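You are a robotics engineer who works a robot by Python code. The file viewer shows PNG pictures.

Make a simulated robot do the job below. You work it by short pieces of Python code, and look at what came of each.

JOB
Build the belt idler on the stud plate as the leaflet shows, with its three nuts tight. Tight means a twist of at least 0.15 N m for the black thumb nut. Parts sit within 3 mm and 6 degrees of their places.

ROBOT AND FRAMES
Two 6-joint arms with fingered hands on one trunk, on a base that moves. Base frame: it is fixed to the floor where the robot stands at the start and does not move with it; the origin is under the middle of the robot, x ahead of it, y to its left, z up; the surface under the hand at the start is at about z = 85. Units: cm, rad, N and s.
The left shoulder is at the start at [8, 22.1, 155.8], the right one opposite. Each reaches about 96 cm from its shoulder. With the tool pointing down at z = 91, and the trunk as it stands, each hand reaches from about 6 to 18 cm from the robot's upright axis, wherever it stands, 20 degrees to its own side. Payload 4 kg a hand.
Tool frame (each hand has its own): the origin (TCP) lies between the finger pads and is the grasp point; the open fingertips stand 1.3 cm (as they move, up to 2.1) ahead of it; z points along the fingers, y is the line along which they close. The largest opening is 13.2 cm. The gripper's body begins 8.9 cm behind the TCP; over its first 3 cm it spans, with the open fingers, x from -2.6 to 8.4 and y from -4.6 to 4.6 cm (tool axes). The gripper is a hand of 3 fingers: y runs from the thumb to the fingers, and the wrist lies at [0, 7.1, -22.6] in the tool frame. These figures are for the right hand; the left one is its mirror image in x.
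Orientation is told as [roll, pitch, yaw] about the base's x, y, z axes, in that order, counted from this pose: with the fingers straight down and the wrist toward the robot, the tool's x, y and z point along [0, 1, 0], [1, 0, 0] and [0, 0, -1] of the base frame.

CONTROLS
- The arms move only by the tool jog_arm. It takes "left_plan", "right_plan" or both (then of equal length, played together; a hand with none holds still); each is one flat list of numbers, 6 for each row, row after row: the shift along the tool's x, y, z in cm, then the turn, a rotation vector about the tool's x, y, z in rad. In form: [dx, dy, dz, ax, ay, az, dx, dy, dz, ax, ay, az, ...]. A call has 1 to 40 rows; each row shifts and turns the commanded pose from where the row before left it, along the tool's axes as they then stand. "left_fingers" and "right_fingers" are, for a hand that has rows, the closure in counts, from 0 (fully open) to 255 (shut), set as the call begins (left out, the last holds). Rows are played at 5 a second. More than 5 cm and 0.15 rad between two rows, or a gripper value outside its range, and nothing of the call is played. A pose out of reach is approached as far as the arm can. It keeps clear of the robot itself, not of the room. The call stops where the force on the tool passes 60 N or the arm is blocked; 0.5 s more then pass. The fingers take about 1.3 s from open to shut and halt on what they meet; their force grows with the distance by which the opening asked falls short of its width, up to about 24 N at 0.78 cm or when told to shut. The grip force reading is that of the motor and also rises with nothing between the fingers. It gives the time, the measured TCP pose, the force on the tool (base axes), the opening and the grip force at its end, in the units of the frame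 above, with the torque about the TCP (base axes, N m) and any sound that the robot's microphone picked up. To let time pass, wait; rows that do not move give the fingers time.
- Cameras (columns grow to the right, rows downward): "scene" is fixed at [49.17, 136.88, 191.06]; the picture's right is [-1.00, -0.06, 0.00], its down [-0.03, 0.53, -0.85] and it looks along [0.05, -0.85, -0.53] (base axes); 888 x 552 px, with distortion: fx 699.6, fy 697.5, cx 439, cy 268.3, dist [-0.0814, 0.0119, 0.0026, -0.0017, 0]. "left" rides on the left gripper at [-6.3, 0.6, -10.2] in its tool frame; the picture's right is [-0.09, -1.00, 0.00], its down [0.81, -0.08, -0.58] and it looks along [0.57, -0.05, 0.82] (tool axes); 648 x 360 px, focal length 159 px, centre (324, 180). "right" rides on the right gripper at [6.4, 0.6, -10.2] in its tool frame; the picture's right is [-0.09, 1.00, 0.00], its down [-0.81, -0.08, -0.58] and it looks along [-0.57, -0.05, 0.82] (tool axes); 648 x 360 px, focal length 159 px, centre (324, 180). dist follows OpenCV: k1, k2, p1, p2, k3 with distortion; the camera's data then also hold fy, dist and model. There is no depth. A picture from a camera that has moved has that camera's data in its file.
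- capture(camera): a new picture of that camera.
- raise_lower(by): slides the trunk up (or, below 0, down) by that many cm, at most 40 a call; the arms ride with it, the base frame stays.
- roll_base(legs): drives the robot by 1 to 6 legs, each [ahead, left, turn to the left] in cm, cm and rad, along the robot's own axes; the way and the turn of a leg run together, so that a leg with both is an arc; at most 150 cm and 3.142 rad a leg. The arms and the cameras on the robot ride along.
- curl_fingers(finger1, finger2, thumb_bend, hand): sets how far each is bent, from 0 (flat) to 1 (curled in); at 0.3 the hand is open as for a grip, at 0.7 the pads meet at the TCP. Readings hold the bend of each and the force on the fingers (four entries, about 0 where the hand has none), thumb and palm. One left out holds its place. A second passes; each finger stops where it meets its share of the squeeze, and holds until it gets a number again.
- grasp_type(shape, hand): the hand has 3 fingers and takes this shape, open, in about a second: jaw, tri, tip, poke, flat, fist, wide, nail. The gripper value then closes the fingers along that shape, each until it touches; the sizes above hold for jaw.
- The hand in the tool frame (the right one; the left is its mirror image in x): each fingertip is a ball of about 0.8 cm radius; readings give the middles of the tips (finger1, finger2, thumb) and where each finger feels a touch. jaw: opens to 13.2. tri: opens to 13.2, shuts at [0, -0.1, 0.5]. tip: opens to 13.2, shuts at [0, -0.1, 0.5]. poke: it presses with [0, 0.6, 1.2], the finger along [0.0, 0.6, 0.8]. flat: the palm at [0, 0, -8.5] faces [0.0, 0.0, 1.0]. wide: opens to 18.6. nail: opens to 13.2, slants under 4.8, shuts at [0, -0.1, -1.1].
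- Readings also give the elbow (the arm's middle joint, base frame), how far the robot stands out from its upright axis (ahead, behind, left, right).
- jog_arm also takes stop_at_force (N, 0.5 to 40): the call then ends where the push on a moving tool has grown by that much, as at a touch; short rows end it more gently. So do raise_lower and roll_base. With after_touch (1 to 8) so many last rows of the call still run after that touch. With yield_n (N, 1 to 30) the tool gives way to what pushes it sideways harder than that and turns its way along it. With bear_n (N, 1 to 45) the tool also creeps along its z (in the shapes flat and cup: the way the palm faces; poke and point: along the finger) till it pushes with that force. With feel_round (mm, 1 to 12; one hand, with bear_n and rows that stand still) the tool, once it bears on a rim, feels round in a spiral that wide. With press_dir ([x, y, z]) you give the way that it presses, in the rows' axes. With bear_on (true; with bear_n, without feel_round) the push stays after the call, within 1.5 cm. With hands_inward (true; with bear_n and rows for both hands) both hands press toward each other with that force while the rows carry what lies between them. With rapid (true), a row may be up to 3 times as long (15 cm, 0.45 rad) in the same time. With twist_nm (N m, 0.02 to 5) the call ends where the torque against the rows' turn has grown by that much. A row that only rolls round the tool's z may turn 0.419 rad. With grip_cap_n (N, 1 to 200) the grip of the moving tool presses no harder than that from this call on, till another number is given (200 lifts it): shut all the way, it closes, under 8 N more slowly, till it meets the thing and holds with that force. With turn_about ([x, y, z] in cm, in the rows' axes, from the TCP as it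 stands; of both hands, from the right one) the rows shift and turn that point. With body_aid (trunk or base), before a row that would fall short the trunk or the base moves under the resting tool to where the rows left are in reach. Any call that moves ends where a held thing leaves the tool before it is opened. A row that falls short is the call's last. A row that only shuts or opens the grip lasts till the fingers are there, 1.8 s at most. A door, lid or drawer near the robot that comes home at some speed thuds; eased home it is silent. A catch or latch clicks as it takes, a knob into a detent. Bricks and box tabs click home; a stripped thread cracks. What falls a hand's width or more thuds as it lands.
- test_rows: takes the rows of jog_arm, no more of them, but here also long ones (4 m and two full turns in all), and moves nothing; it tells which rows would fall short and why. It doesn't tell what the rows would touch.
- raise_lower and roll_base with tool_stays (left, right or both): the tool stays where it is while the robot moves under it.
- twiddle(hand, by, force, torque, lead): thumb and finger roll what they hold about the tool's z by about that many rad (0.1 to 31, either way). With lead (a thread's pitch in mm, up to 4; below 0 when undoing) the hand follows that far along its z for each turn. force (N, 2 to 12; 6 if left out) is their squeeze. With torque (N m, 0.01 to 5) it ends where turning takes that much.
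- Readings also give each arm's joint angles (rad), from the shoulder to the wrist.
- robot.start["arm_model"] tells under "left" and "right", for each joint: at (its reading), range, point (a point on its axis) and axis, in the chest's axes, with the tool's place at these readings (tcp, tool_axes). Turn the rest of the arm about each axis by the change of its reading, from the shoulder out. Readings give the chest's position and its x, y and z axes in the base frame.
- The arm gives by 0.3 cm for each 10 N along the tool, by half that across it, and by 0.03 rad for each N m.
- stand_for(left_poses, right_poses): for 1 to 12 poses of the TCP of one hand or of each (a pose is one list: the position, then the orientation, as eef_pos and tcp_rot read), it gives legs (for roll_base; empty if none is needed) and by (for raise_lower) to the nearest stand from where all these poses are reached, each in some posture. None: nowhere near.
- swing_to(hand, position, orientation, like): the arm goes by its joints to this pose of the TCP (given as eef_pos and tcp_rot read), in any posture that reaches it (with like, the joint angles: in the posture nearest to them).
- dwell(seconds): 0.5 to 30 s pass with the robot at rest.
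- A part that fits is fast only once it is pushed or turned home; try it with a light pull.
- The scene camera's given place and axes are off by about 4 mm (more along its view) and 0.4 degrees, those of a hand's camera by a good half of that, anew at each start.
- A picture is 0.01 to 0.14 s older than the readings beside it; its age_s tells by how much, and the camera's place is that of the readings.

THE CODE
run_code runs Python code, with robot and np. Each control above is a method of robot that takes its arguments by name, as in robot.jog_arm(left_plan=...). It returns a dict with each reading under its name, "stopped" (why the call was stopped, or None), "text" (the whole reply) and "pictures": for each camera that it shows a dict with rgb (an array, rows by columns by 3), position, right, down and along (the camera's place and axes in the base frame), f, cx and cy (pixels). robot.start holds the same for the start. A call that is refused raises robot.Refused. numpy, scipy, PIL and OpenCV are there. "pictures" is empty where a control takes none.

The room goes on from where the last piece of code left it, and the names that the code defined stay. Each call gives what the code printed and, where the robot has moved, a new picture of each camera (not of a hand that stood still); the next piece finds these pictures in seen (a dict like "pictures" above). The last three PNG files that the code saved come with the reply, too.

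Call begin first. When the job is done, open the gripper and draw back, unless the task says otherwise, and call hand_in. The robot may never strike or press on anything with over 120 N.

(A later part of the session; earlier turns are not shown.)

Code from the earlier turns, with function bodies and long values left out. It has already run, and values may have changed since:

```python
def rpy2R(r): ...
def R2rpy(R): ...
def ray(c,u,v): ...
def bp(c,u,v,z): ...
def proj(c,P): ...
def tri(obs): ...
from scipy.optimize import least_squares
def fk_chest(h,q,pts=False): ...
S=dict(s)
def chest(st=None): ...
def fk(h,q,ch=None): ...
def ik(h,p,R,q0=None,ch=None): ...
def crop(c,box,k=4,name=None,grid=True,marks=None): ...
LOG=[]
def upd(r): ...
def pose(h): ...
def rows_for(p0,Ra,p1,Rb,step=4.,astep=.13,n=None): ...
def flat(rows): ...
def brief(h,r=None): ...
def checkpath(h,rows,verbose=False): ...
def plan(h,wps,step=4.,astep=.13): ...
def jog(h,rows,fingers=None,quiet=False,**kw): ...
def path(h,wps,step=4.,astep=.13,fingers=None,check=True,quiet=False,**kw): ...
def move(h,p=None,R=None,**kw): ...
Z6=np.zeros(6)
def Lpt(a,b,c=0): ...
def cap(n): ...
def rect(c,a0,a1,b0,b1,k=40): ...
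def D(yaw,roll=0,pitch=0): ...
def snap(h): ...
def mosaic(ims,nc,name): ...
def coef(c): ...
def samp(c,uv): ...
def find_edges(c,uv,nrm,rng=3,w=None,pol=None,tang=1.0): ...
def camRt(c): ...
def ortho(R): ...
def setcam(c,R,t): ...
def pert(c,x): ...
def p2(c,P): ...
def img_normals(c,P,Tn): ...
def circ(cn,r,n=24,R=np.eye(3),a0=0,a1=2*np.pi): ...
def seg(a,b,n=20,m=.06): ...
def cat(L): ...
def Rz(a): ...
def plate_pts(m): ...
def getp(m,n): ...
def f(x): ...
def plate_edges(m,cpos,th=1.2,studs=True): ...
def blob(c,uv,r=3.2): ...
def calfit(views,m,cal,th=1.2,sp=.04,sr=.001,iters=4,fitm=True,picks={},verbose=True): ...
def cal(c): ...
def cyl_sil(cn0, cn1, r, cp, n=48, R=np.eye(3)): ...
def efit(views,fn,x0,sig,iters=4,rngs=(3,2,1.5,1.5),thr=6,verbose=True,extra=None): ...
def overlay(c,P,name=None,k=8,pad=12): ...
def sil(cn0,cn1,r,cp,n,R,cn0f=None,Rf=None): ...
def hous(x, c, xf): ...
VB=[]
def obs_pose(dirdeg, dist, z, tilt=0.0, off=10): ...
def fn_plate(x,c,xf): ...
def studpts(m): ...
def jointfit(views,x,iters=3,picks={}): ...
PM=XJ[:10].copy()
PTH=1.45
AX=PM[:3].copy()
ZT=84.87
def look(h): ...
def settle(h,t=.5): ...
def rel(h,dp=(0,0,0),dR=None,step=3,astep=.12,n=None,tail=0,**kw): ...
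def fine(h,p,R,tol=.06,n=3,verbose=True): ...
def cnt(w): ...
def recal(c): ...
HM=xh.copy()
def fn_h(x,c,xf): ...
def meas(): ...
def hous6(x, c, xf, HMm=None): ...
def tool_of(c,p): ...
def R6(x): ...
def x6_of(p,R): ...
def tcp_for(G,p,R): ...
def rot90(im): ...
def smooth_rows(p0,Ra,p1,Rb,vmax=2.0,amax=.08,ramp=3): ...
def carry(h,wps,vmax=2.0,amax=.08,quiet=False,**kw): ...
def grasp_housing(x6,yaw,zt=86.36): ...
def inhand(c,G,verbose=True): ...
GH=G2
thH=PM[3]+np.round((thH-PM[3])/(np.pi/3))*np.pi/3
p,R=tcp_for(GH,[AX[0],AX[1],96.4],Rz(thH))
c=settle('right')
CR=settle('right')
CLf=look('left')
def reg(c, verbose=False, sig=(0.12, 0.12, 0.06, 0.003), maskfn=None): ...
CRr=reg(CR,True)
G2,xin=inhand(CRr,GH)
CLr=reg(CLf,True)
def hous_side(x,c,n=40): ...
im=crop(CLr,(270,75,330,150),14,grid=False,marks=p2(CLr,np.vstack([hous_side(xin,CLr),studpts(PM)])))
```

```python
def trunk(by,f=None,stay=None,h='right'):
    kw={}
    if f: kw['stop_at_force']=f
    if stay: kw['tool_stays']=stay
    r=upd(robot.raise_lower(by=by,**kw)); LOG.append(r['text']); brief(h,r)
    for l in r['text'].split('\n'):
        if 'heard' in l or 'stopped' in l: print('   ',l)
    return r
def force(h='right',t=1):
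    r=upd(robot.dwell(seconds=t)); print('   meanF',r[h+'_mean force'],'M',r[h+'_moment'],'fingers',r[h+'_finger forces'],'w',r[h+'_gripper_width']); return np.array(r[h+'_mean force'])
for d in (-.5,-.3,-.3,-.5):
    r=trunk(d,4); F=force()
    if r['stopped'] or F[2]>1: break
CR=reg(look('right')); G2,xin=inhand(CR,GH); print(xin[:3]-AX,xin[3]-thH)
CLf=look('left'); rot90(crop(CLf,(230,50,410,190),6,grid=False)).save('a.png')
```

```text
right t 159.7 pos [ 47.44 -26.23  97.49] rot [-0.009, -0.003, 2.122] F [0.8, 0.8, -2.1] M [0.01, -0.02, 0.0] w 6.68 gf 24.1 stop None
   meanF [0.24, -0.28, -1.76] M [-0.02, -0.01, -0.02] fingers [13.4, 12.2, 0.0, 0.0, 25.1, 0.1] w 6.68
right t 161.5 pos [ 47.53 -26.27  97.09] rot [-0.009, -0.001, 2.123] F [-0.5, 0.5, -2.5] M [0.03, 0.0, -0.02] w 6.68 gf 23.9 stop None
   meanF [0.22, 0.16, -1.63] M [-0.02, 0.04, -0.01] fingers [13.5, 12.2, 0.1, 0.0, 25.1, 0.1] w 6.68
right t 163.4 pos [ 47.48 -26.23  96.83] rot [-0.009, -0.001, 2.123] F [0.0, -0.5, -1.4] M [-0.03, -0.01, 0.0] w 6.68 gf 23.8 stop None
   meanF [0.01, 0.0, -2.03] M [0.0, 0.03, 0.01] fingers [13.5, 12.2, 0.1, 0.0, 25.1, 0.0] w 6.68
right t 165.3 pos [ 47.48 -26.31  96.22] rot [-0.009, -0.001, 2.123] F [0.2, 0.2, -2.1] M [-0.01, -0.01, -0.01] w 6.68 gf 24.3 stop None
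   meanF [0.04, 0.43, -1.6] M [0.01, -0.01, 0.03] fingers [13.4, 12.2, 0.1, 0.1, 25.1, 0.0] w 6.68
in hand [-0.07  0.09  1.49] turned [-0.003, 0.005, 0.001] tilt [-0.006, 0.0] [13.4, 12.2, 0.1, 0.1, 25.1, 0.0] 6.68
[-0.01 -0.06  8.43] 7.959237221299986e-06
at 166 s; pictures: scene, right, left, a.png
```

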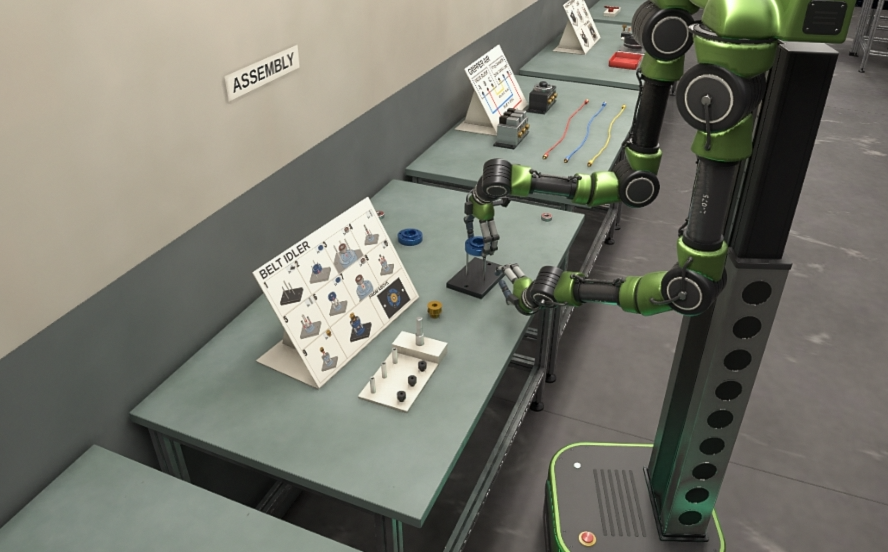

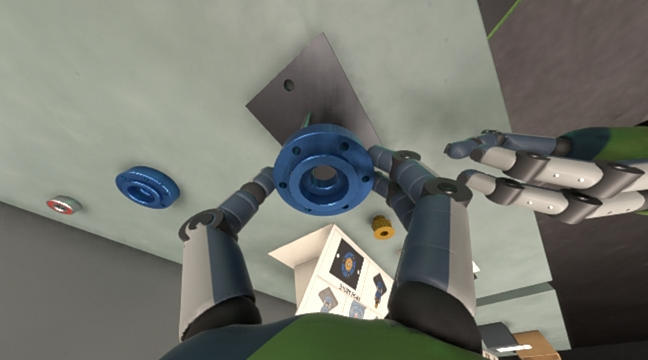

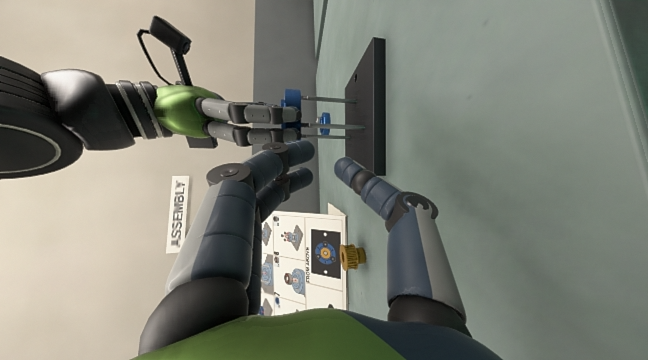

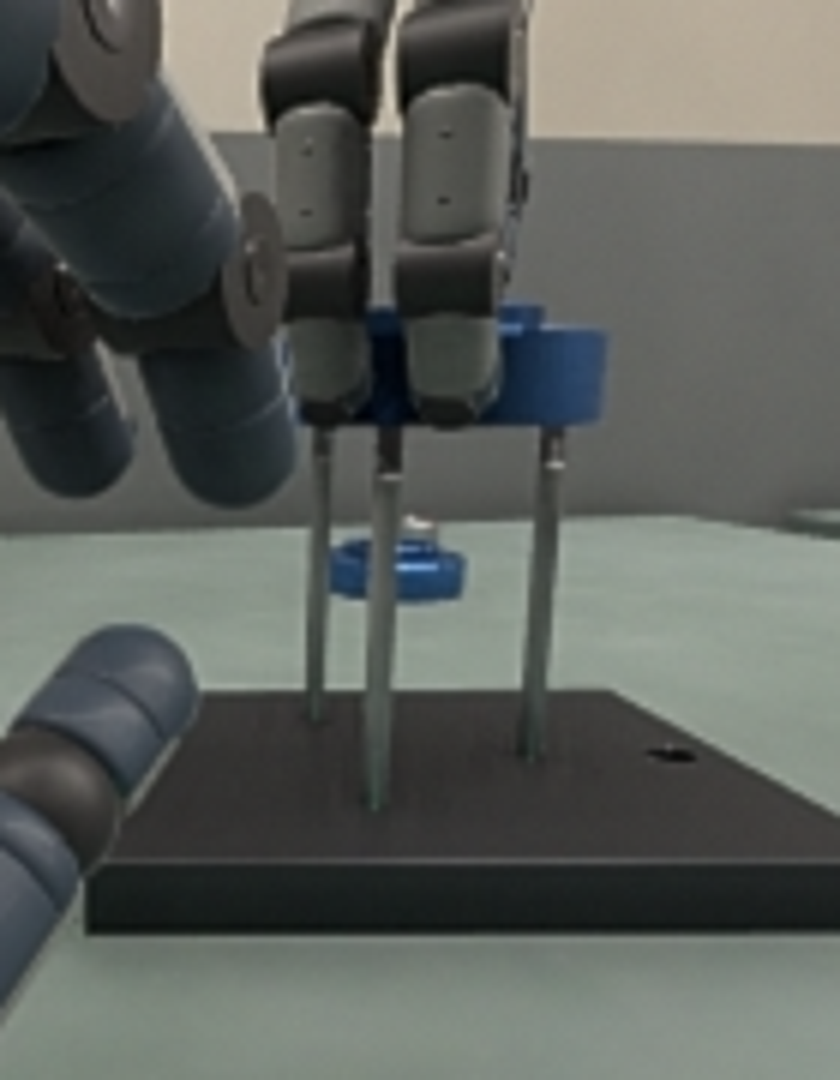

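```python
rel('left',(0,0,1.6),quiet=True)
for d in (-2,-2.5,-2):
    r=trunk(d,5,'left'); F=force()
    if r['stopped'] or F[2]>2: break
CR=reg(look('right')); G2,xin=inhand(CR,GH); print(xin[:3]-AX,xin[3]-thH)
CLf=look('left'); rot90(crop(CLf,(230,50,410,190),6,grid=False)).save('a.png')
```

```text
right t 168.7 pos [ 47.56 -26.21  95.09] rot [-0.007, -0.006, 2.124] F [-2.5, 1.1, -1.4] M [0.01, 0.05, 0.05] w 6.67 gf 24.5 stop the force on the tool changed by as much as was asked; the commanded pose is now the measured one
    stopped: the force on the tool changed by as much as was asked; the commanded pose is now the measured one
   meanF [-1.04, 1.01, -2.16] M [0.0, 0.0, -0.03] fingers [13.8, 13.9, 0.1, 0.0, 25.5, 0.0] w 6.67
in hand [-0.06  0.07  1.49] turned [-0.005, 0.01, 0.003] tilt [-0.006, 0.005] [13.8, 13.9, 0.1, 0.0, 25.5, 0.0] 6.67
[-0.01 -0.06  7.32] -0.003444878284947883
at 170 s; pictures: scene, right, left, a.png
```

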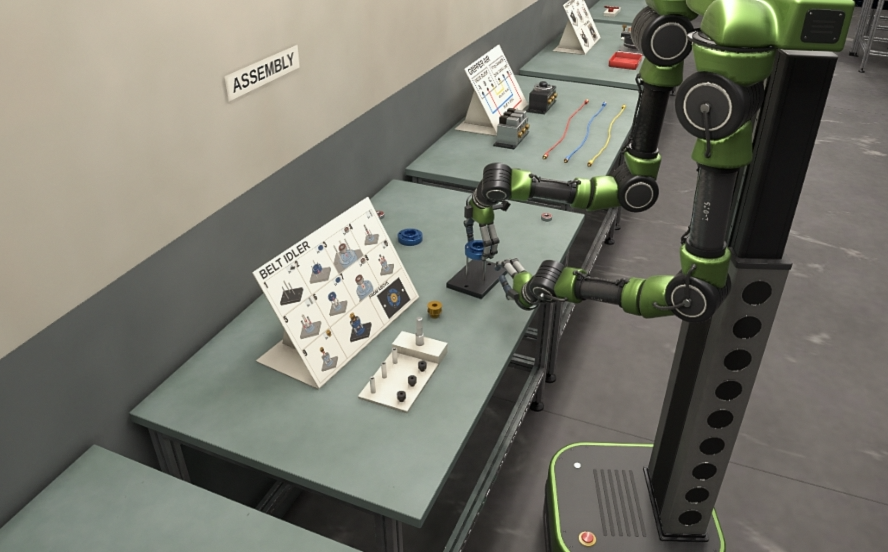

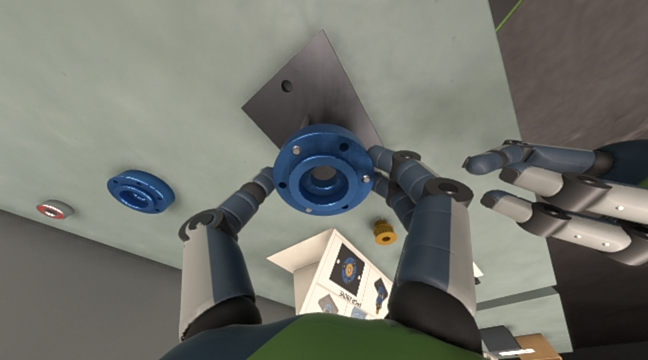

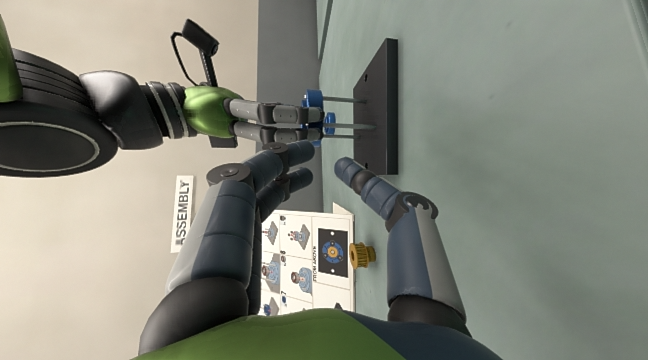

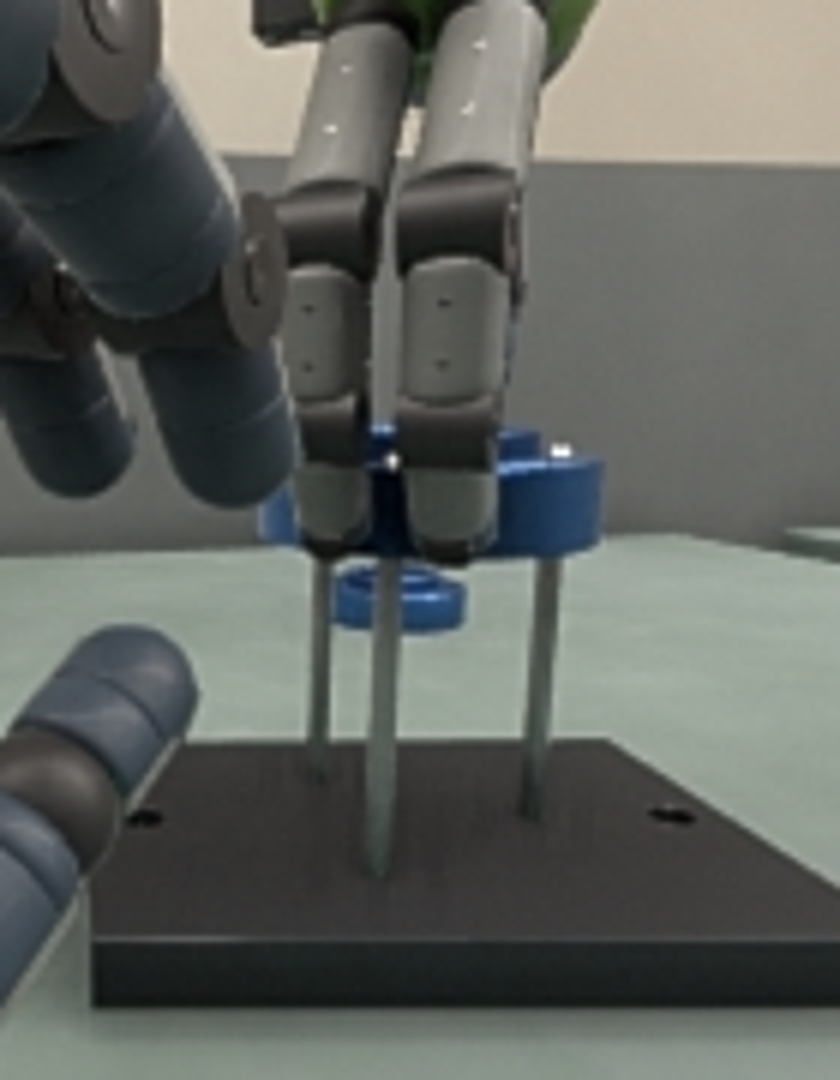

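```python
p,R=pose('left'); carry('left',[(p+[0,0,7],None)],vmax=1,quiet=True); force()
for d in (-2,-2,-1.5,-1):
    r=trunk(d,7); F=force()
    if r['stopped'] or F[2]>2: break
CR=reg(look('right')); G2,xin=inhand(CR,GH); print(xin[:3]-AX,xin[3]-thH)
CLf=look('left'); rot90(crop(CLf,(230,50,410,190),6,grid=False)).save('a.png')
```

```text
meanF [-0.97, 1.12, -2.14] M [0.0, 0.01, 0.0] fingers [13.9, 13.9, 0.0, 0.0, 25.3, 0.0] w 6.67
right t 174.9 pos [ 47.48 -26.27  93.26] rot [-0.008, -0.002, 2.122] F [-0.9, 0.1, -1.2] M [0.05, 0.03, 0.03] w 6.67 gf 24.1 stop None
   meanF [-0.44, 1.49, -1.57] M [0.05, 0.01, 0.0] fingers [13.6, 14.1, 0.0, 0.0, 25.5, 0.0] w 6.67
right t 177.6 pos [ 47.63 -26.18  91.2 ] rot [-0.008, -0.002, 2.122] F [-1.2, 1.1, -0.1] M [0.03, 0.03, 0.05] w 6.67 gf 24.1 stop None
   meanF [-1.21, 1.19, -1.16] M [0.0, -0.01, 0.04] fingers [13.5, 14.3, 0.0, 0.0, 25.4, 0.0] w 6.67
right t 180.2 pos [ 47.43 -26.26  89.79] rot [-0.006, -0.002, 2.124] F [-3.6, 1.4, -0.7] M [0.05, 0.06, 0.07] w 6.69 gf 24.6 stop None
   meanF [-3.4, 1.33, -0.15] M [0.02, 0.0, 0.05] fingers [13.9, 13.4, 0.1, 0.0, 23.4, 0.0] w 6.69
right t 182.5 pos [ 47.48 -26.15  88.74] rot [-0.006, -0.003, 2.124] F [-2.6, 1.4, 0.0] M [0.02, 0.05, 0.08] w 6.69 gf 23.8 stop None
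   meanF [-3.23, 1.44, -0.33] M [0.03, 0.05, 0.07] fingers [13.9, 13.3, 0.0, 0.0, 23.2, 0.0] w 6.69
in hand [-0.09  0.07  1.48] turned [-0.025, -0.001, 0.021] tilt [0.017, 0.009] [13.9, 13.3, 0.0, 0.0, 23.2, 0.0] 6.69
[-0.01 -0.04  0.89] -0.019762016595434417
at 183 s; pictures: scene, right, left, a.png
```

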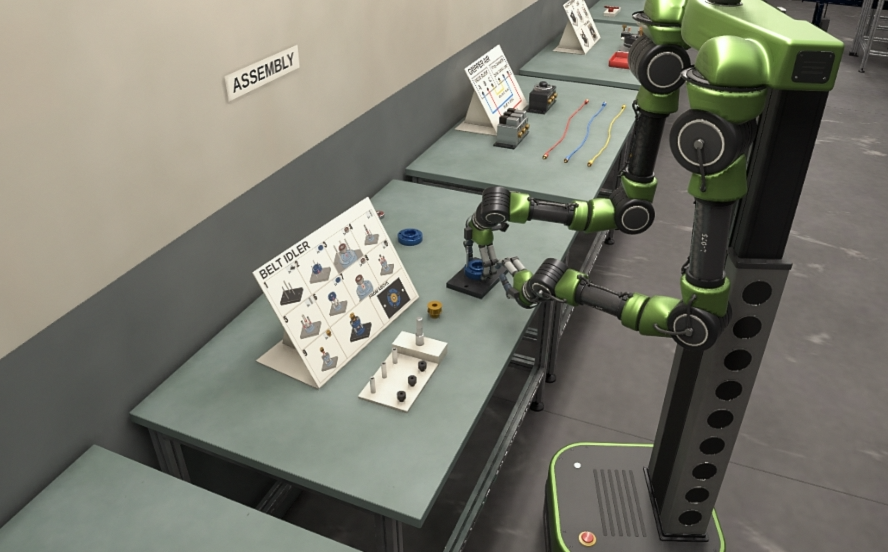

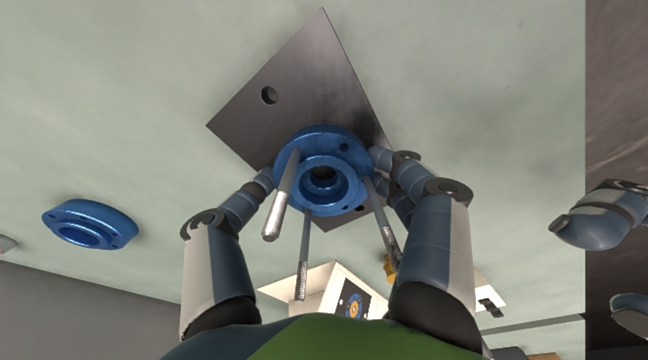

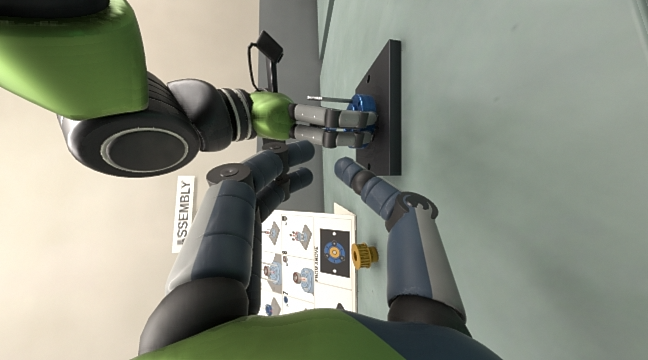

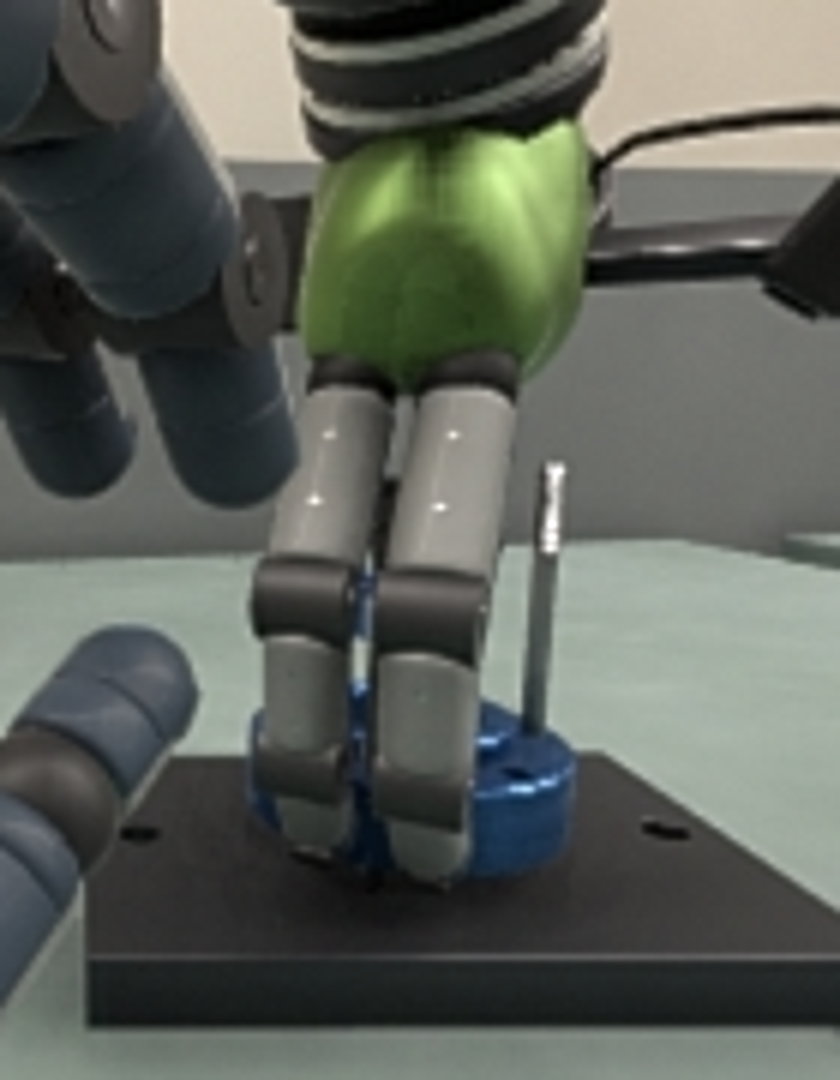

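```python
for d in (-.6,-.25,-.15,-.15):
    r=trunk(d,7); F=force()
    if r['stopped'] or F[2]>3: break
CR=reg(look('right')); G2,xin=inhand(CR,GH); print(xin[:3]-AX,xin[3]-thH,CR['regd'])
```

```text
right t 184.4 pos [ 47.53 -26.23  88.18] rot [-0.006, -0.004, 2.127] F [-2.8, 0.8, 1.2] M [-0.01, 0.11, 0.08] w 6.69 gf 23.8 stop None
   meanF [-3.21, 1.33, 1.49] M [-0.01, 0.13, 0.12] fingers [13.8, 15.1, 0.1, 0.1, 23.4, 0.0] w 6.69
right t 186.2 pos [ 47.46 -26.18  87.93] rot [-0.004, -0.004, 2.125] F [-1.1, 1.2, 2.7] M [-0.1, 0.2, 0.06] w 6.7 gf 23.9 stop None
   meanF [-1.68, 1.04, 2.84] M [-0.12, 0.14, 0.05] fingers [13.0, 16.2, 0.0, 0.1, 23.9, 0.1] w 6.7
right t 188.0 pos [ 47.47 -26.18  87.9 ] rot [-0.005, 0.003, 2.123] F [-1.3, 0.7, 5.1] M [-0.14, 0.23, 0.06] w 6.7 gf 24.2 stop None
   meanF [-1.88, 0.83, 5.28] M [-0.15, 0.18, 0.05] fingers [13.6, 16.4, 0.1, 0.0, 24.2, 0.0] w 6.7
in hand [-0.11  0.05  1.42] turned [-0.011, -0.009, 0.009] tilt [0.003, -0.004] [13.6, 16.4, 0.1, 0.0, 24.2, 0.0] 6.7
[ 0.01 -0.06  0.19] -0.009010098662199262 [ 0.13  0.05  0.06 -0.  ]
at 189 s; pictures: scene, right, left
```

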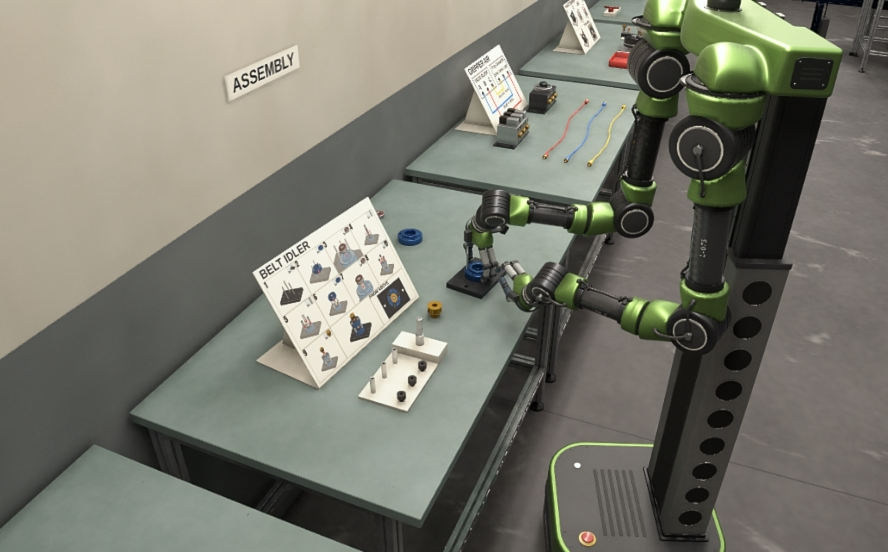

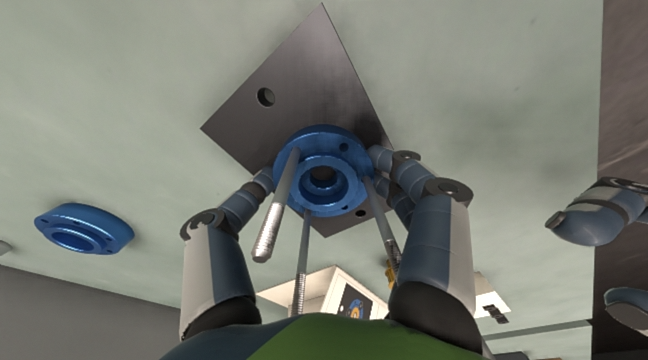

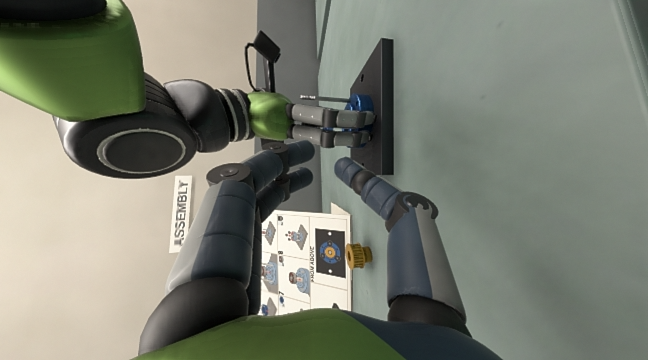

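```python
r=jog('right',[Z6]*3,fingers=cnt(9.5)); force()
r=trunk(10.5,8)
c=settle('right'); CR=reg(c,True); 
x=efit([CR],hous6,[AX[0],AX[1],AX[2],thH,0,0],[.3,.3,.3,.05,.03,.03]); print(x[:3]-AX)
p,R=pose('left'); carry('left',[(p-[0,0,9],None)],vmax=1,quiet=True)
CLf=settle('left'); CLr=reg(CLf,True)
im=crop(CLr,(290,70,400,170),9,grid=False,marks=p2(CLr,np.vstack([hous_side(np.r_[AX,0,0,0],CLr),studpts(PM)]))); rot90(im).save('a.png')
```

```text
right t 191.9 pos [ 47.46 -26.2   87.97] rot [0.005, -0.001, 2.124] F [0.1, 0.0, -0.6] M [-0.02, 0.03, -0.04] w 9.53 gf 0.1 stop None
   meanF [0.6, 0.71, 0.34] M [-0.04, 0.04, -0.04] fingers [0.0, 0.8, 0.0, 0.1, 0.0, 0.0] w 9.54
right t 200.0 pos [ 47.41 -26.23  98.48] rot [0.003, -0.001, 2.124] F [0.3, 0.4, -0.3] M [-0.03, 0.02, -0.05] w 9.51 gf 0.1 stop None
fit [47.559, -26.085, 86.23, -2.068] 
 sd [0.008, 0.006, 0.017, 0.001] n 101 / 101 cost 16.9
fit [47.558, -26.146, 86.511, -3.121, 0.007, -0.004] 
 sd [0.017, 0.012, 0.03, 0.003, 0.007, 0.006] n 186 / 210 cost 64.8
[ 0.05 -0.06  0.21]
fit [47.403, -25.992, 86.355, -2.068] 
 sd [0.015, 0.018, 0.013, 0.002] n 93 / 93 cost 14.1
at 204 s; pictures: scene, right, left, a.png
```

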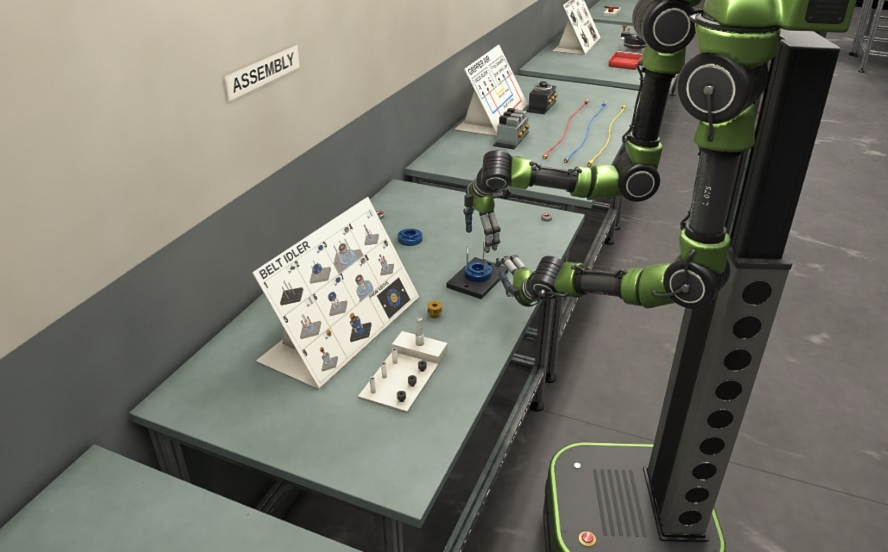

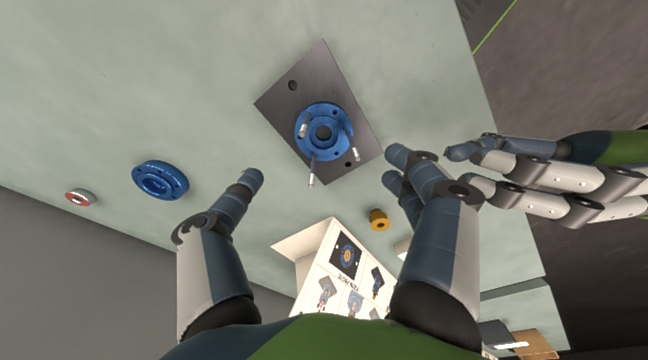

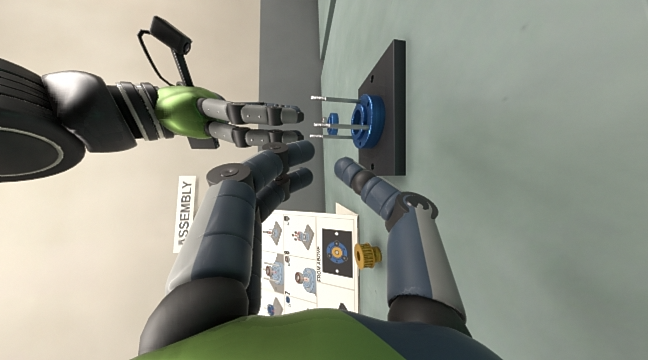

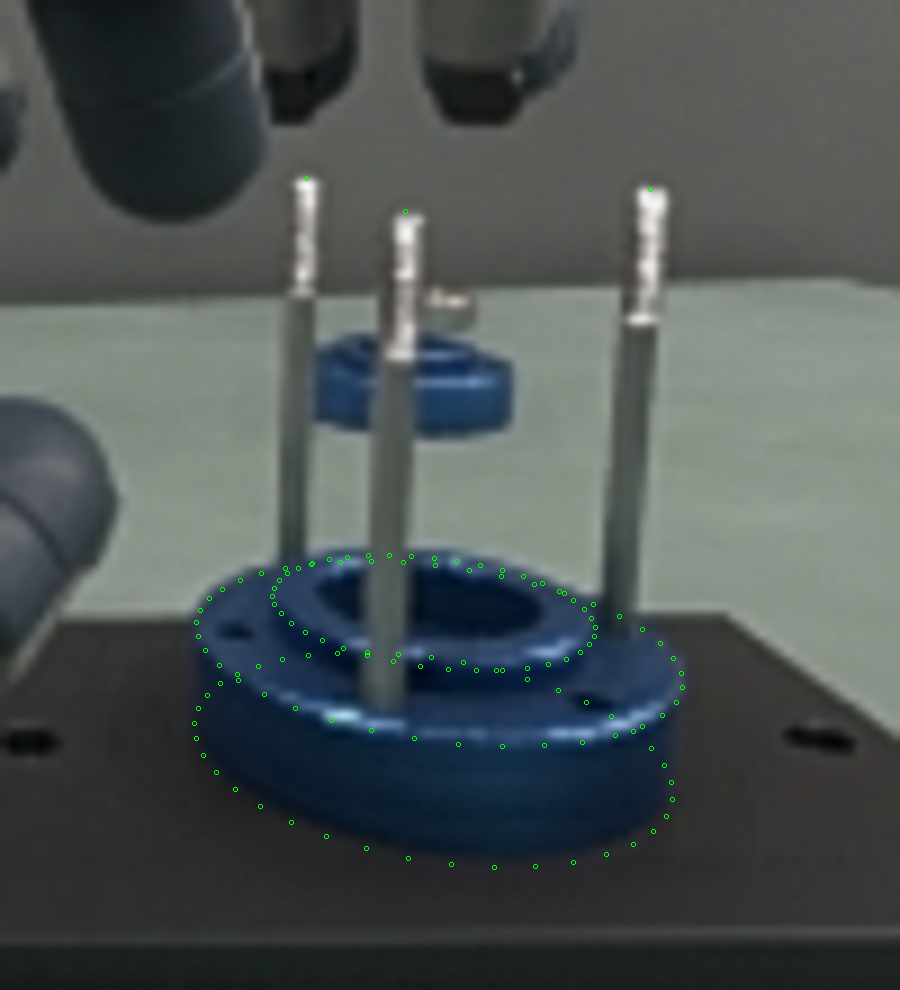

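```python
rel('right',(0,-3,3),quiet=True)
ims=[]
for sh in ('tip','nail','tri'):
    upd(robot.grasp_type(shape=sh,hand='right'))
    for w in (5.5,3.5,1.0):
        jog('right',[Z6]*2,fingers=cnt(w),quiet=True); print(sh,w,S['right_gripper_width'],S['right_fingertips'],S['right_bend'])
        if w==3.5:
            ims.append(crop(look('right'),(180,110,480,330),2,grid=False)); ims.append(rot90(crop(look('left'),(140,20,340,170),3,grid=False)))
mosaic(ims[0::2]+ims[1::2],3,'a.png')
```

```text
tip 5.5 5.39 [[1.23, 3.51, 0.66], [-1.21, 3.55, 0.49], [0.06, -3.55, 0.4]] [0.53, 0.53, 0.54]
tip 3.5 3.35 [[1.2, 2.49, 0.49], [-1.16, 2.47, 0.52], [-0.07, -2.63, 0.43]] [0.6, 0.6, 0.6]
tip 1.0 1.12 [[1.2, 0.99, 0.38], [-1.19, 1.14, 0.45], [0.04, -1.09, 0.25]] [0.69, 0.69, 0.67]
nail 5.5 5.55 [[1.2, 3.44, -0.6], [-1.21, 3.49, -0.56], [0.01, -3.72, -0.67]] [0.56, 0.56, 0.48]
nail 3.5 3.39 [[1.15, 2.51, -1.14], [-1.18, 2.51, -1.08], [-0.05, -2.63, -1.13]] [0.64, 0.64, 0.48]
nail 1.0 0.97 [[1.31, 1.31, -1.14], [-1.24, 1.28, -1.11], [0.0, -1.38, -1.2]] [0.72, 0.72, 0.54]
tri 5.5 5.48 [[1.18, 3.52, 0.48], [-1.19, 3.48, 0.49], [0.02, -3.61, 0.36]] [0.53, 0.54, 0.54]
tri 3.5 3.52 [[1.22, 2.51, 0.46], [-1.21, 2.49, 0.46], [-0.03, -2.6, 0.46]] [0.6, 0.6, 0.59]
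tri 1.0 0.99 [[1.21, 1.28, 0.5], [-1.15, 1.2, 0.48], [0.01, -1.2, 0.29]] [0.68, 0.68, 0.67]
at 222 s; pictures: scene, right, a.png
```

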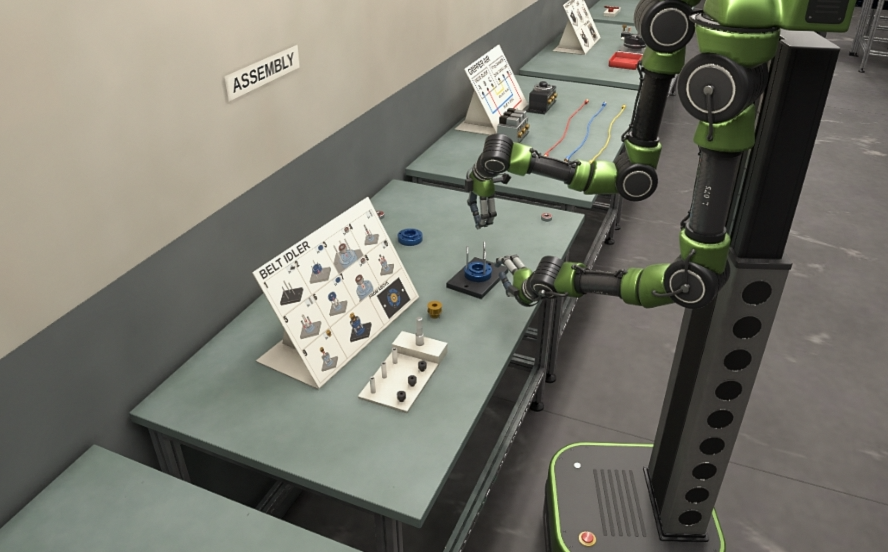

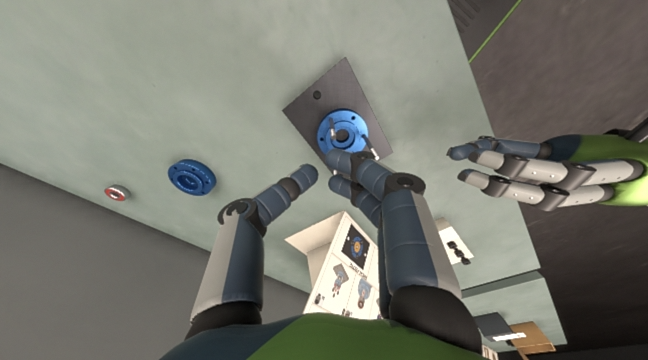

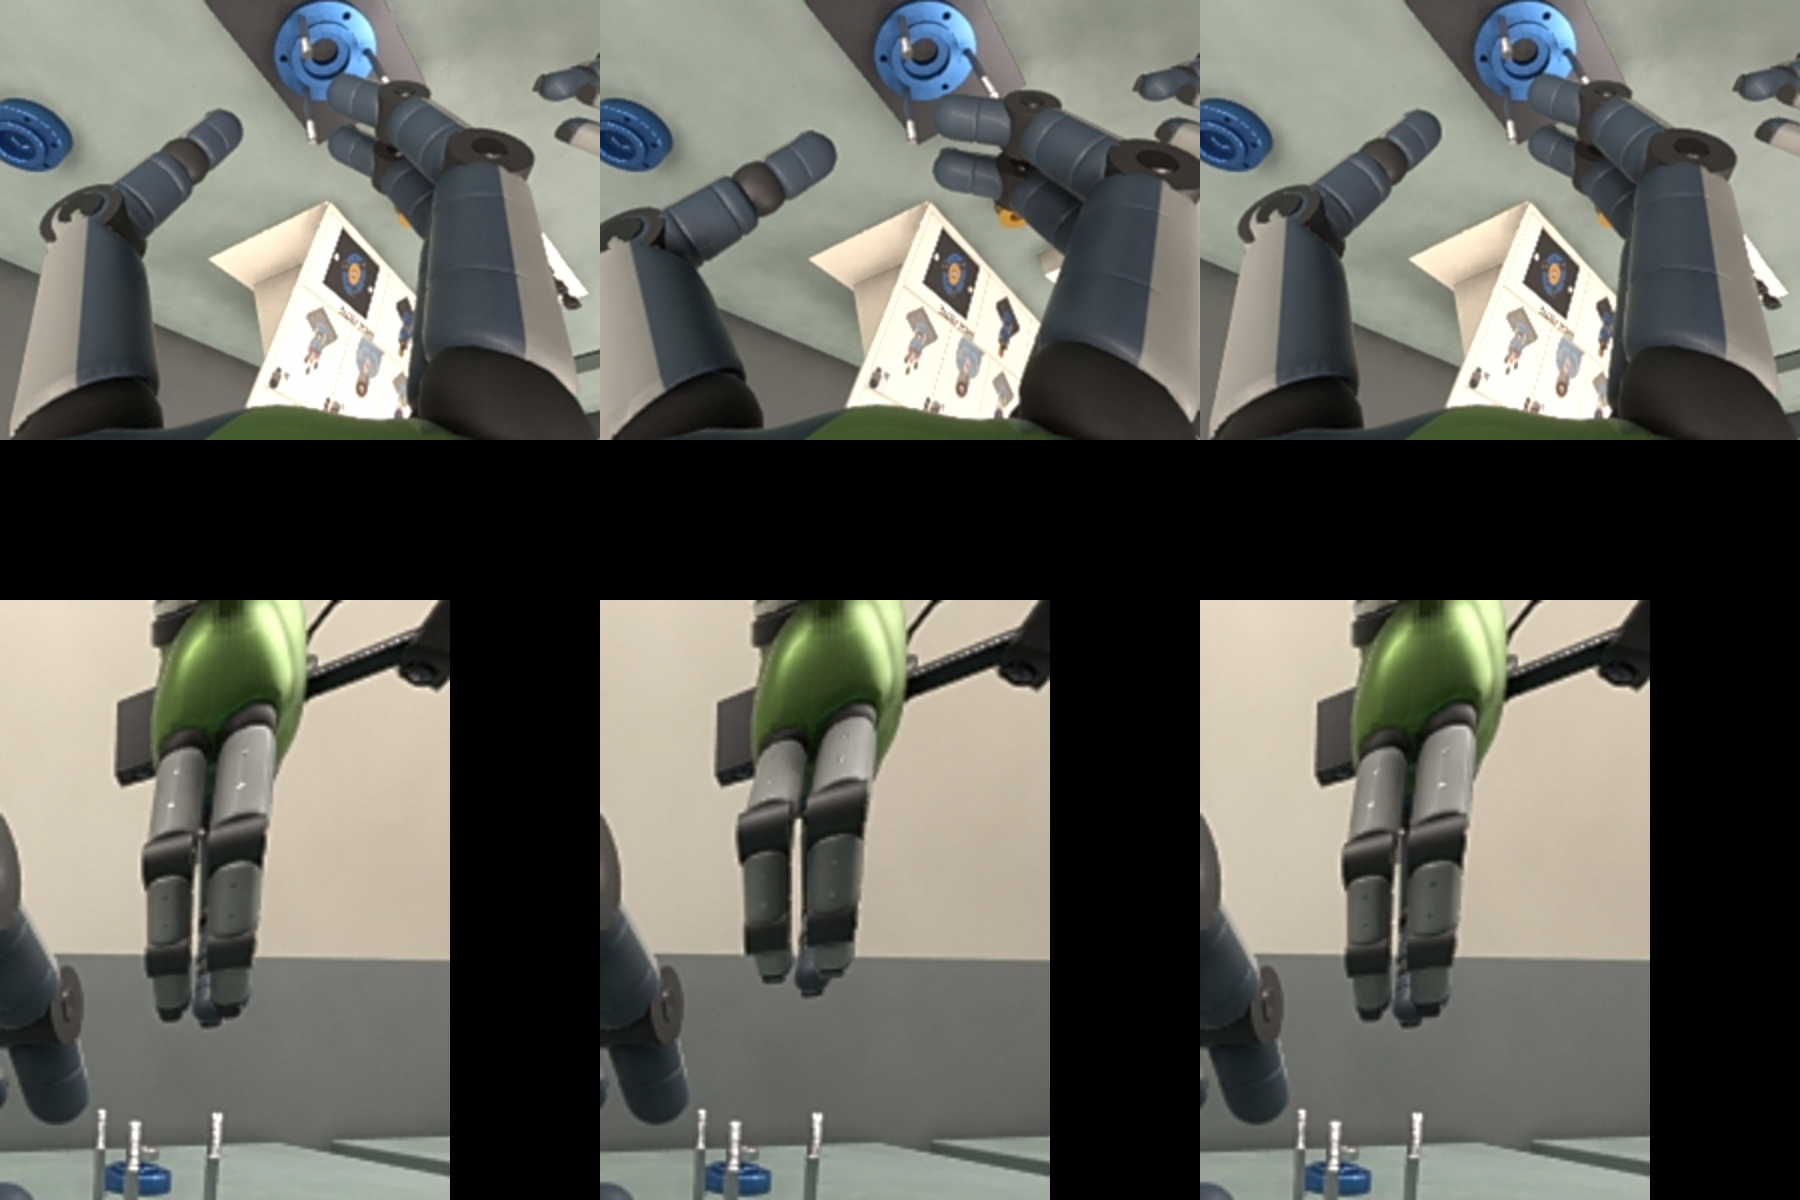

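```python
upd(robot.grasp_type(shape='jaw',hand='right'))
def brg(x,c,xf):
    # x,y,zb,R,H,rin
    o=np.array(x[:3]); ez=np.array([0,0,1.])
    return cat([sil(o,o+ez*x[4],x[3],c['position'],48,np.eye(3),np.array(xf[:3])),circ(o+ez*x[4],x[5],24)])
vb=[recal(c) for c in VB[:2]]
o,e=tri([(vb[0],290,85.5),(vb[1],300,140.5)]); print(o,e)
path('right',[([40,-50,100],D(105)),([o[0],o[1],93],D(90))],fingers=cnt(6))
vb.append(settle('right'))
move('right',[o[0]-4,o[1],89.5],D(90)); vb.append(settle('right'))
xb=efit(vb,brg,[o[0],o[1],84.87,1.75,1.3,.75],[.5,.5,.03,.3,.5,.3],iters=5)
mosaic([overlay(c,brg(xb,c,xb)[0],k=10,pad=8) for c in vb],2,'a.png'); print(S['right_joint angles'])
```

```text
[ 25.68 -62.88  86.38] [0.04098190225473652, 0.040981902254739466]
right t 225.8 pos [ 25.98 -62.77  92.89] rot [-0.007, 0.002, 1.572] F [0.4, -0.6, 0.3] M [-0.02, -0.02, -0.03] w 5.98 gf 0.2 stop None
right t 227.3 pos [ 21.68 -62.58  89.61] rot [0.003, -0.005, 1.566] F [-0.3, -0.4, 0.1] M [-0.02, -0.01, 0.0] w 5.98 gf 0.1 stop None
fit [25.575, -62.979, 84.74, 1.605, 1.359, 0.73] 
 sd [0.006, 0.006, 0.026, 0.005, 0.03, 0.006] n 256 / 288 cost 156.9
[1.183, -0.033, 0.0, 1.497, -0.34, -0.841, -2.604]
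at 228 s; pictures: scene, right, a.png
```

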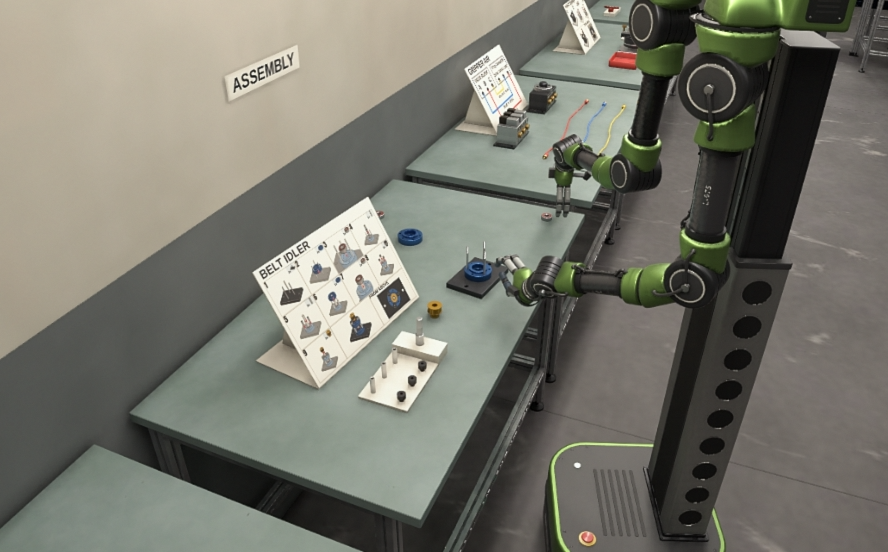

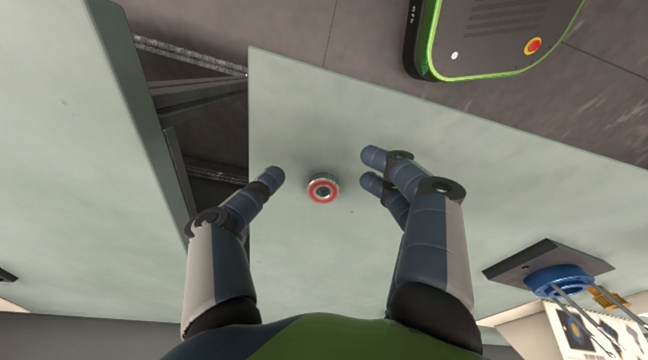

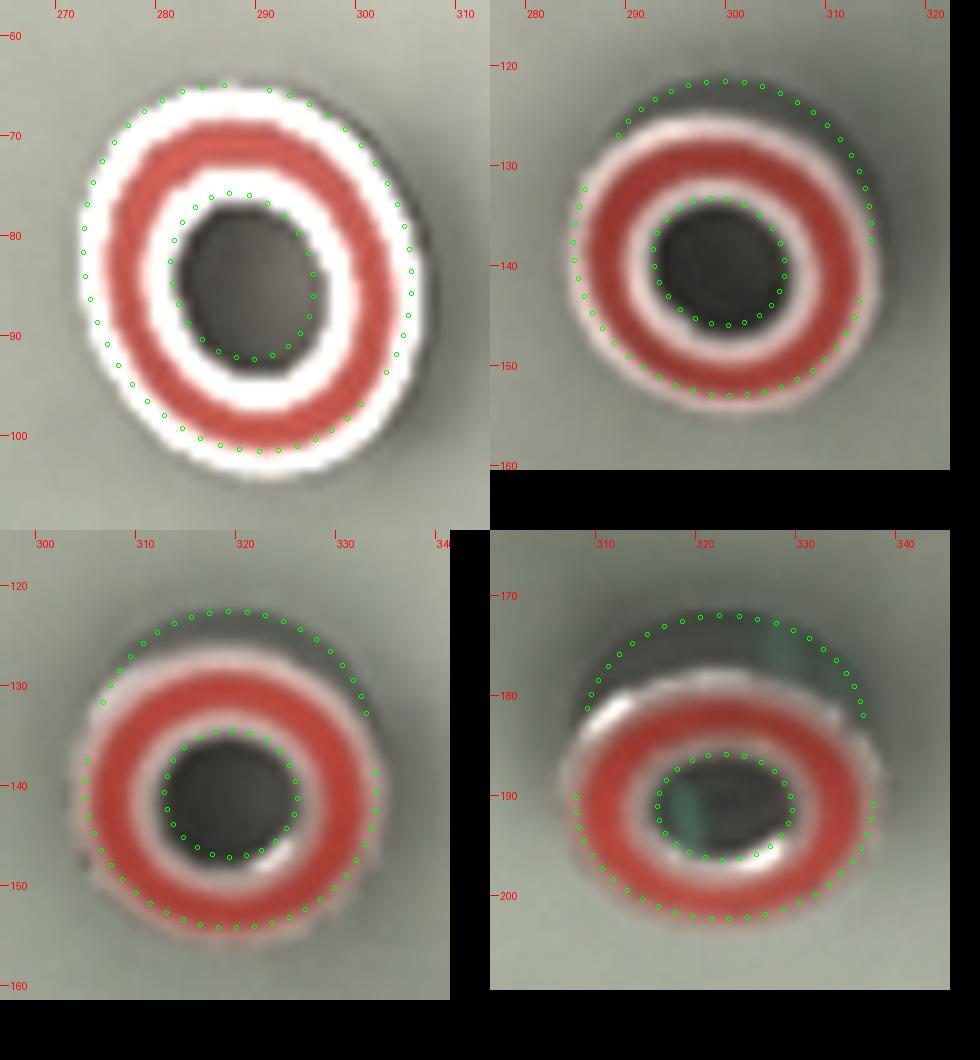

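```python
def find_edges2(c,uv,nrm,rng,W,tang=1.0):
    q,st=find_edges(c,uv,nrm,rng,tang=tang)
    for w in np.unique(W,axis=0):
        if np.any(w):
            m=(W==w).all(1); q[m],st[m]=find_edges(c,uv[m],nrm[m],rng,w=w,pol=np.ones(m.sum()),tang=tang)
    return q,st
def efit2(views,fn,x0,sig,iters=4,rngs=(3,2,1.5,1.5),thr=6,verbose=True,start=None):
    x0=np.array(x0,float); x=x0.copy() if start is None else np.array(start,float); sig=np.array(sig,float)
    for it in range(iters):
        obs=[]
        for c in views:
            P,Tn,W=fn(x,c,x); uv,nr=img_normals(c,P,Tn); q,st=find_edges2(c,uv,nr,rngs[min(it,len(rngs)-1)],W); obs.append((q,nr,st>thr))
        xf=x.copy()
        def f(x):
            out=[]
            for c,(q,nr,ok) in zip(views,obs):
                P=fn(x,c,xf)[0]; e=(((p2(c,P)-q)*nr).sum(1))[ok]/.3
                out.append(np.sign(e)*np.sqrt(np.log1p(e*e)))
            return np.r_[np.concatenate(out),(x-x0)/sig]
        r=least_squares(f,x,x_scale=np.minimum(sig,.1),max_nfev=20); x=r.x
    sd=np.sqrt(np.diag(np.linalg.inv(r.jac.T@r.jac)))
    if verbose: print('fit',np.round(x,3).tolist(),'\n sd',np.round(sd,3).tolist(),'n',sum(o[2].sum() for o in obs),'/',sum(len(o[2]) for o in obs),'cost',round(r.cost,1))
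    return x
def catw(L):
    return np.vstack([l[0][0] for l in L]),np.vstack([l[0][1] for l in L]),np.vstack([np.tile(l[1],(len(l[0][0]),1)) for l in L]).astype(float)
# sign of the image normal for a circle seen from above
c=vb[2]; P,Tn=circ(xb[:3],1); uv,nr=img_normals(c,P,Tn); SG=np.sign(((uv-uv.mean(0))*nr).sum()); print('normal outward sign',SG)
RED=np.array([1,-.5,-.5])*SG
def brg2(x,c,xf):
    # top centre x,y,z, red outer, red inner
    o=np.array(x[:3])
    return catw([(circ(o,x[3],36),-RED),(circ(o,x[4],28),RED)])
xb=efit2(vb,brg2,[25.65,-62.9,86.2,1.52,.98],[.5,.5,.5,.3,.3],iters=5)
for c in vb: efit2([c],brg2,xb,[.5,.5,.01,.3,.3])
def brg_all(x,H=1.3): 
    o=np.array(x[:3]); return np.vstack([circ(o,1.75,36)[0],circ(o-[0,0,H],1.75,36)[0],circ(o,.75,18)[0]])
mosaic([overlay(c,brg_all(xb,xb[2]-ZT),k=10,pad=8) for c in vb],2,'a.png')
```

```text
normal outward sign -1.0
fit [25.718, -63.027, 86.023, 1.504, 1.065] 
 sd [0.006, 0.004, 0.012, 0.004, 0.004] n 256 / 256 cost 72.9
fit [25.723, -62.987, 86.023, 1.49, 1.082] 
 sd [0.005, 0.006, 0.01, 0.005, 0.006] n 64 / 64 cost 4.4
fit [25.672, -63.096, 86.023, 1.495, 1.083] 
 sd [0.006, 0.008, 0.01, 0.006, 0.007] n 64 / 64 cost 1.7
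fit [25.739, -63.032, 86.023, 1.507, 1.065] 
 sd [0.008, 0.006, 0.01, 0.006, 0.007] n 64 / 64 cost 1.8
fit [25.701, -63.028, 86.023, 1.51, 1.055] 
 sd [0.011, 0.006, 0.01, 0.006, 0.007] n 64 / 64 cost 1.9
at 228 s; pictures: a.png
```

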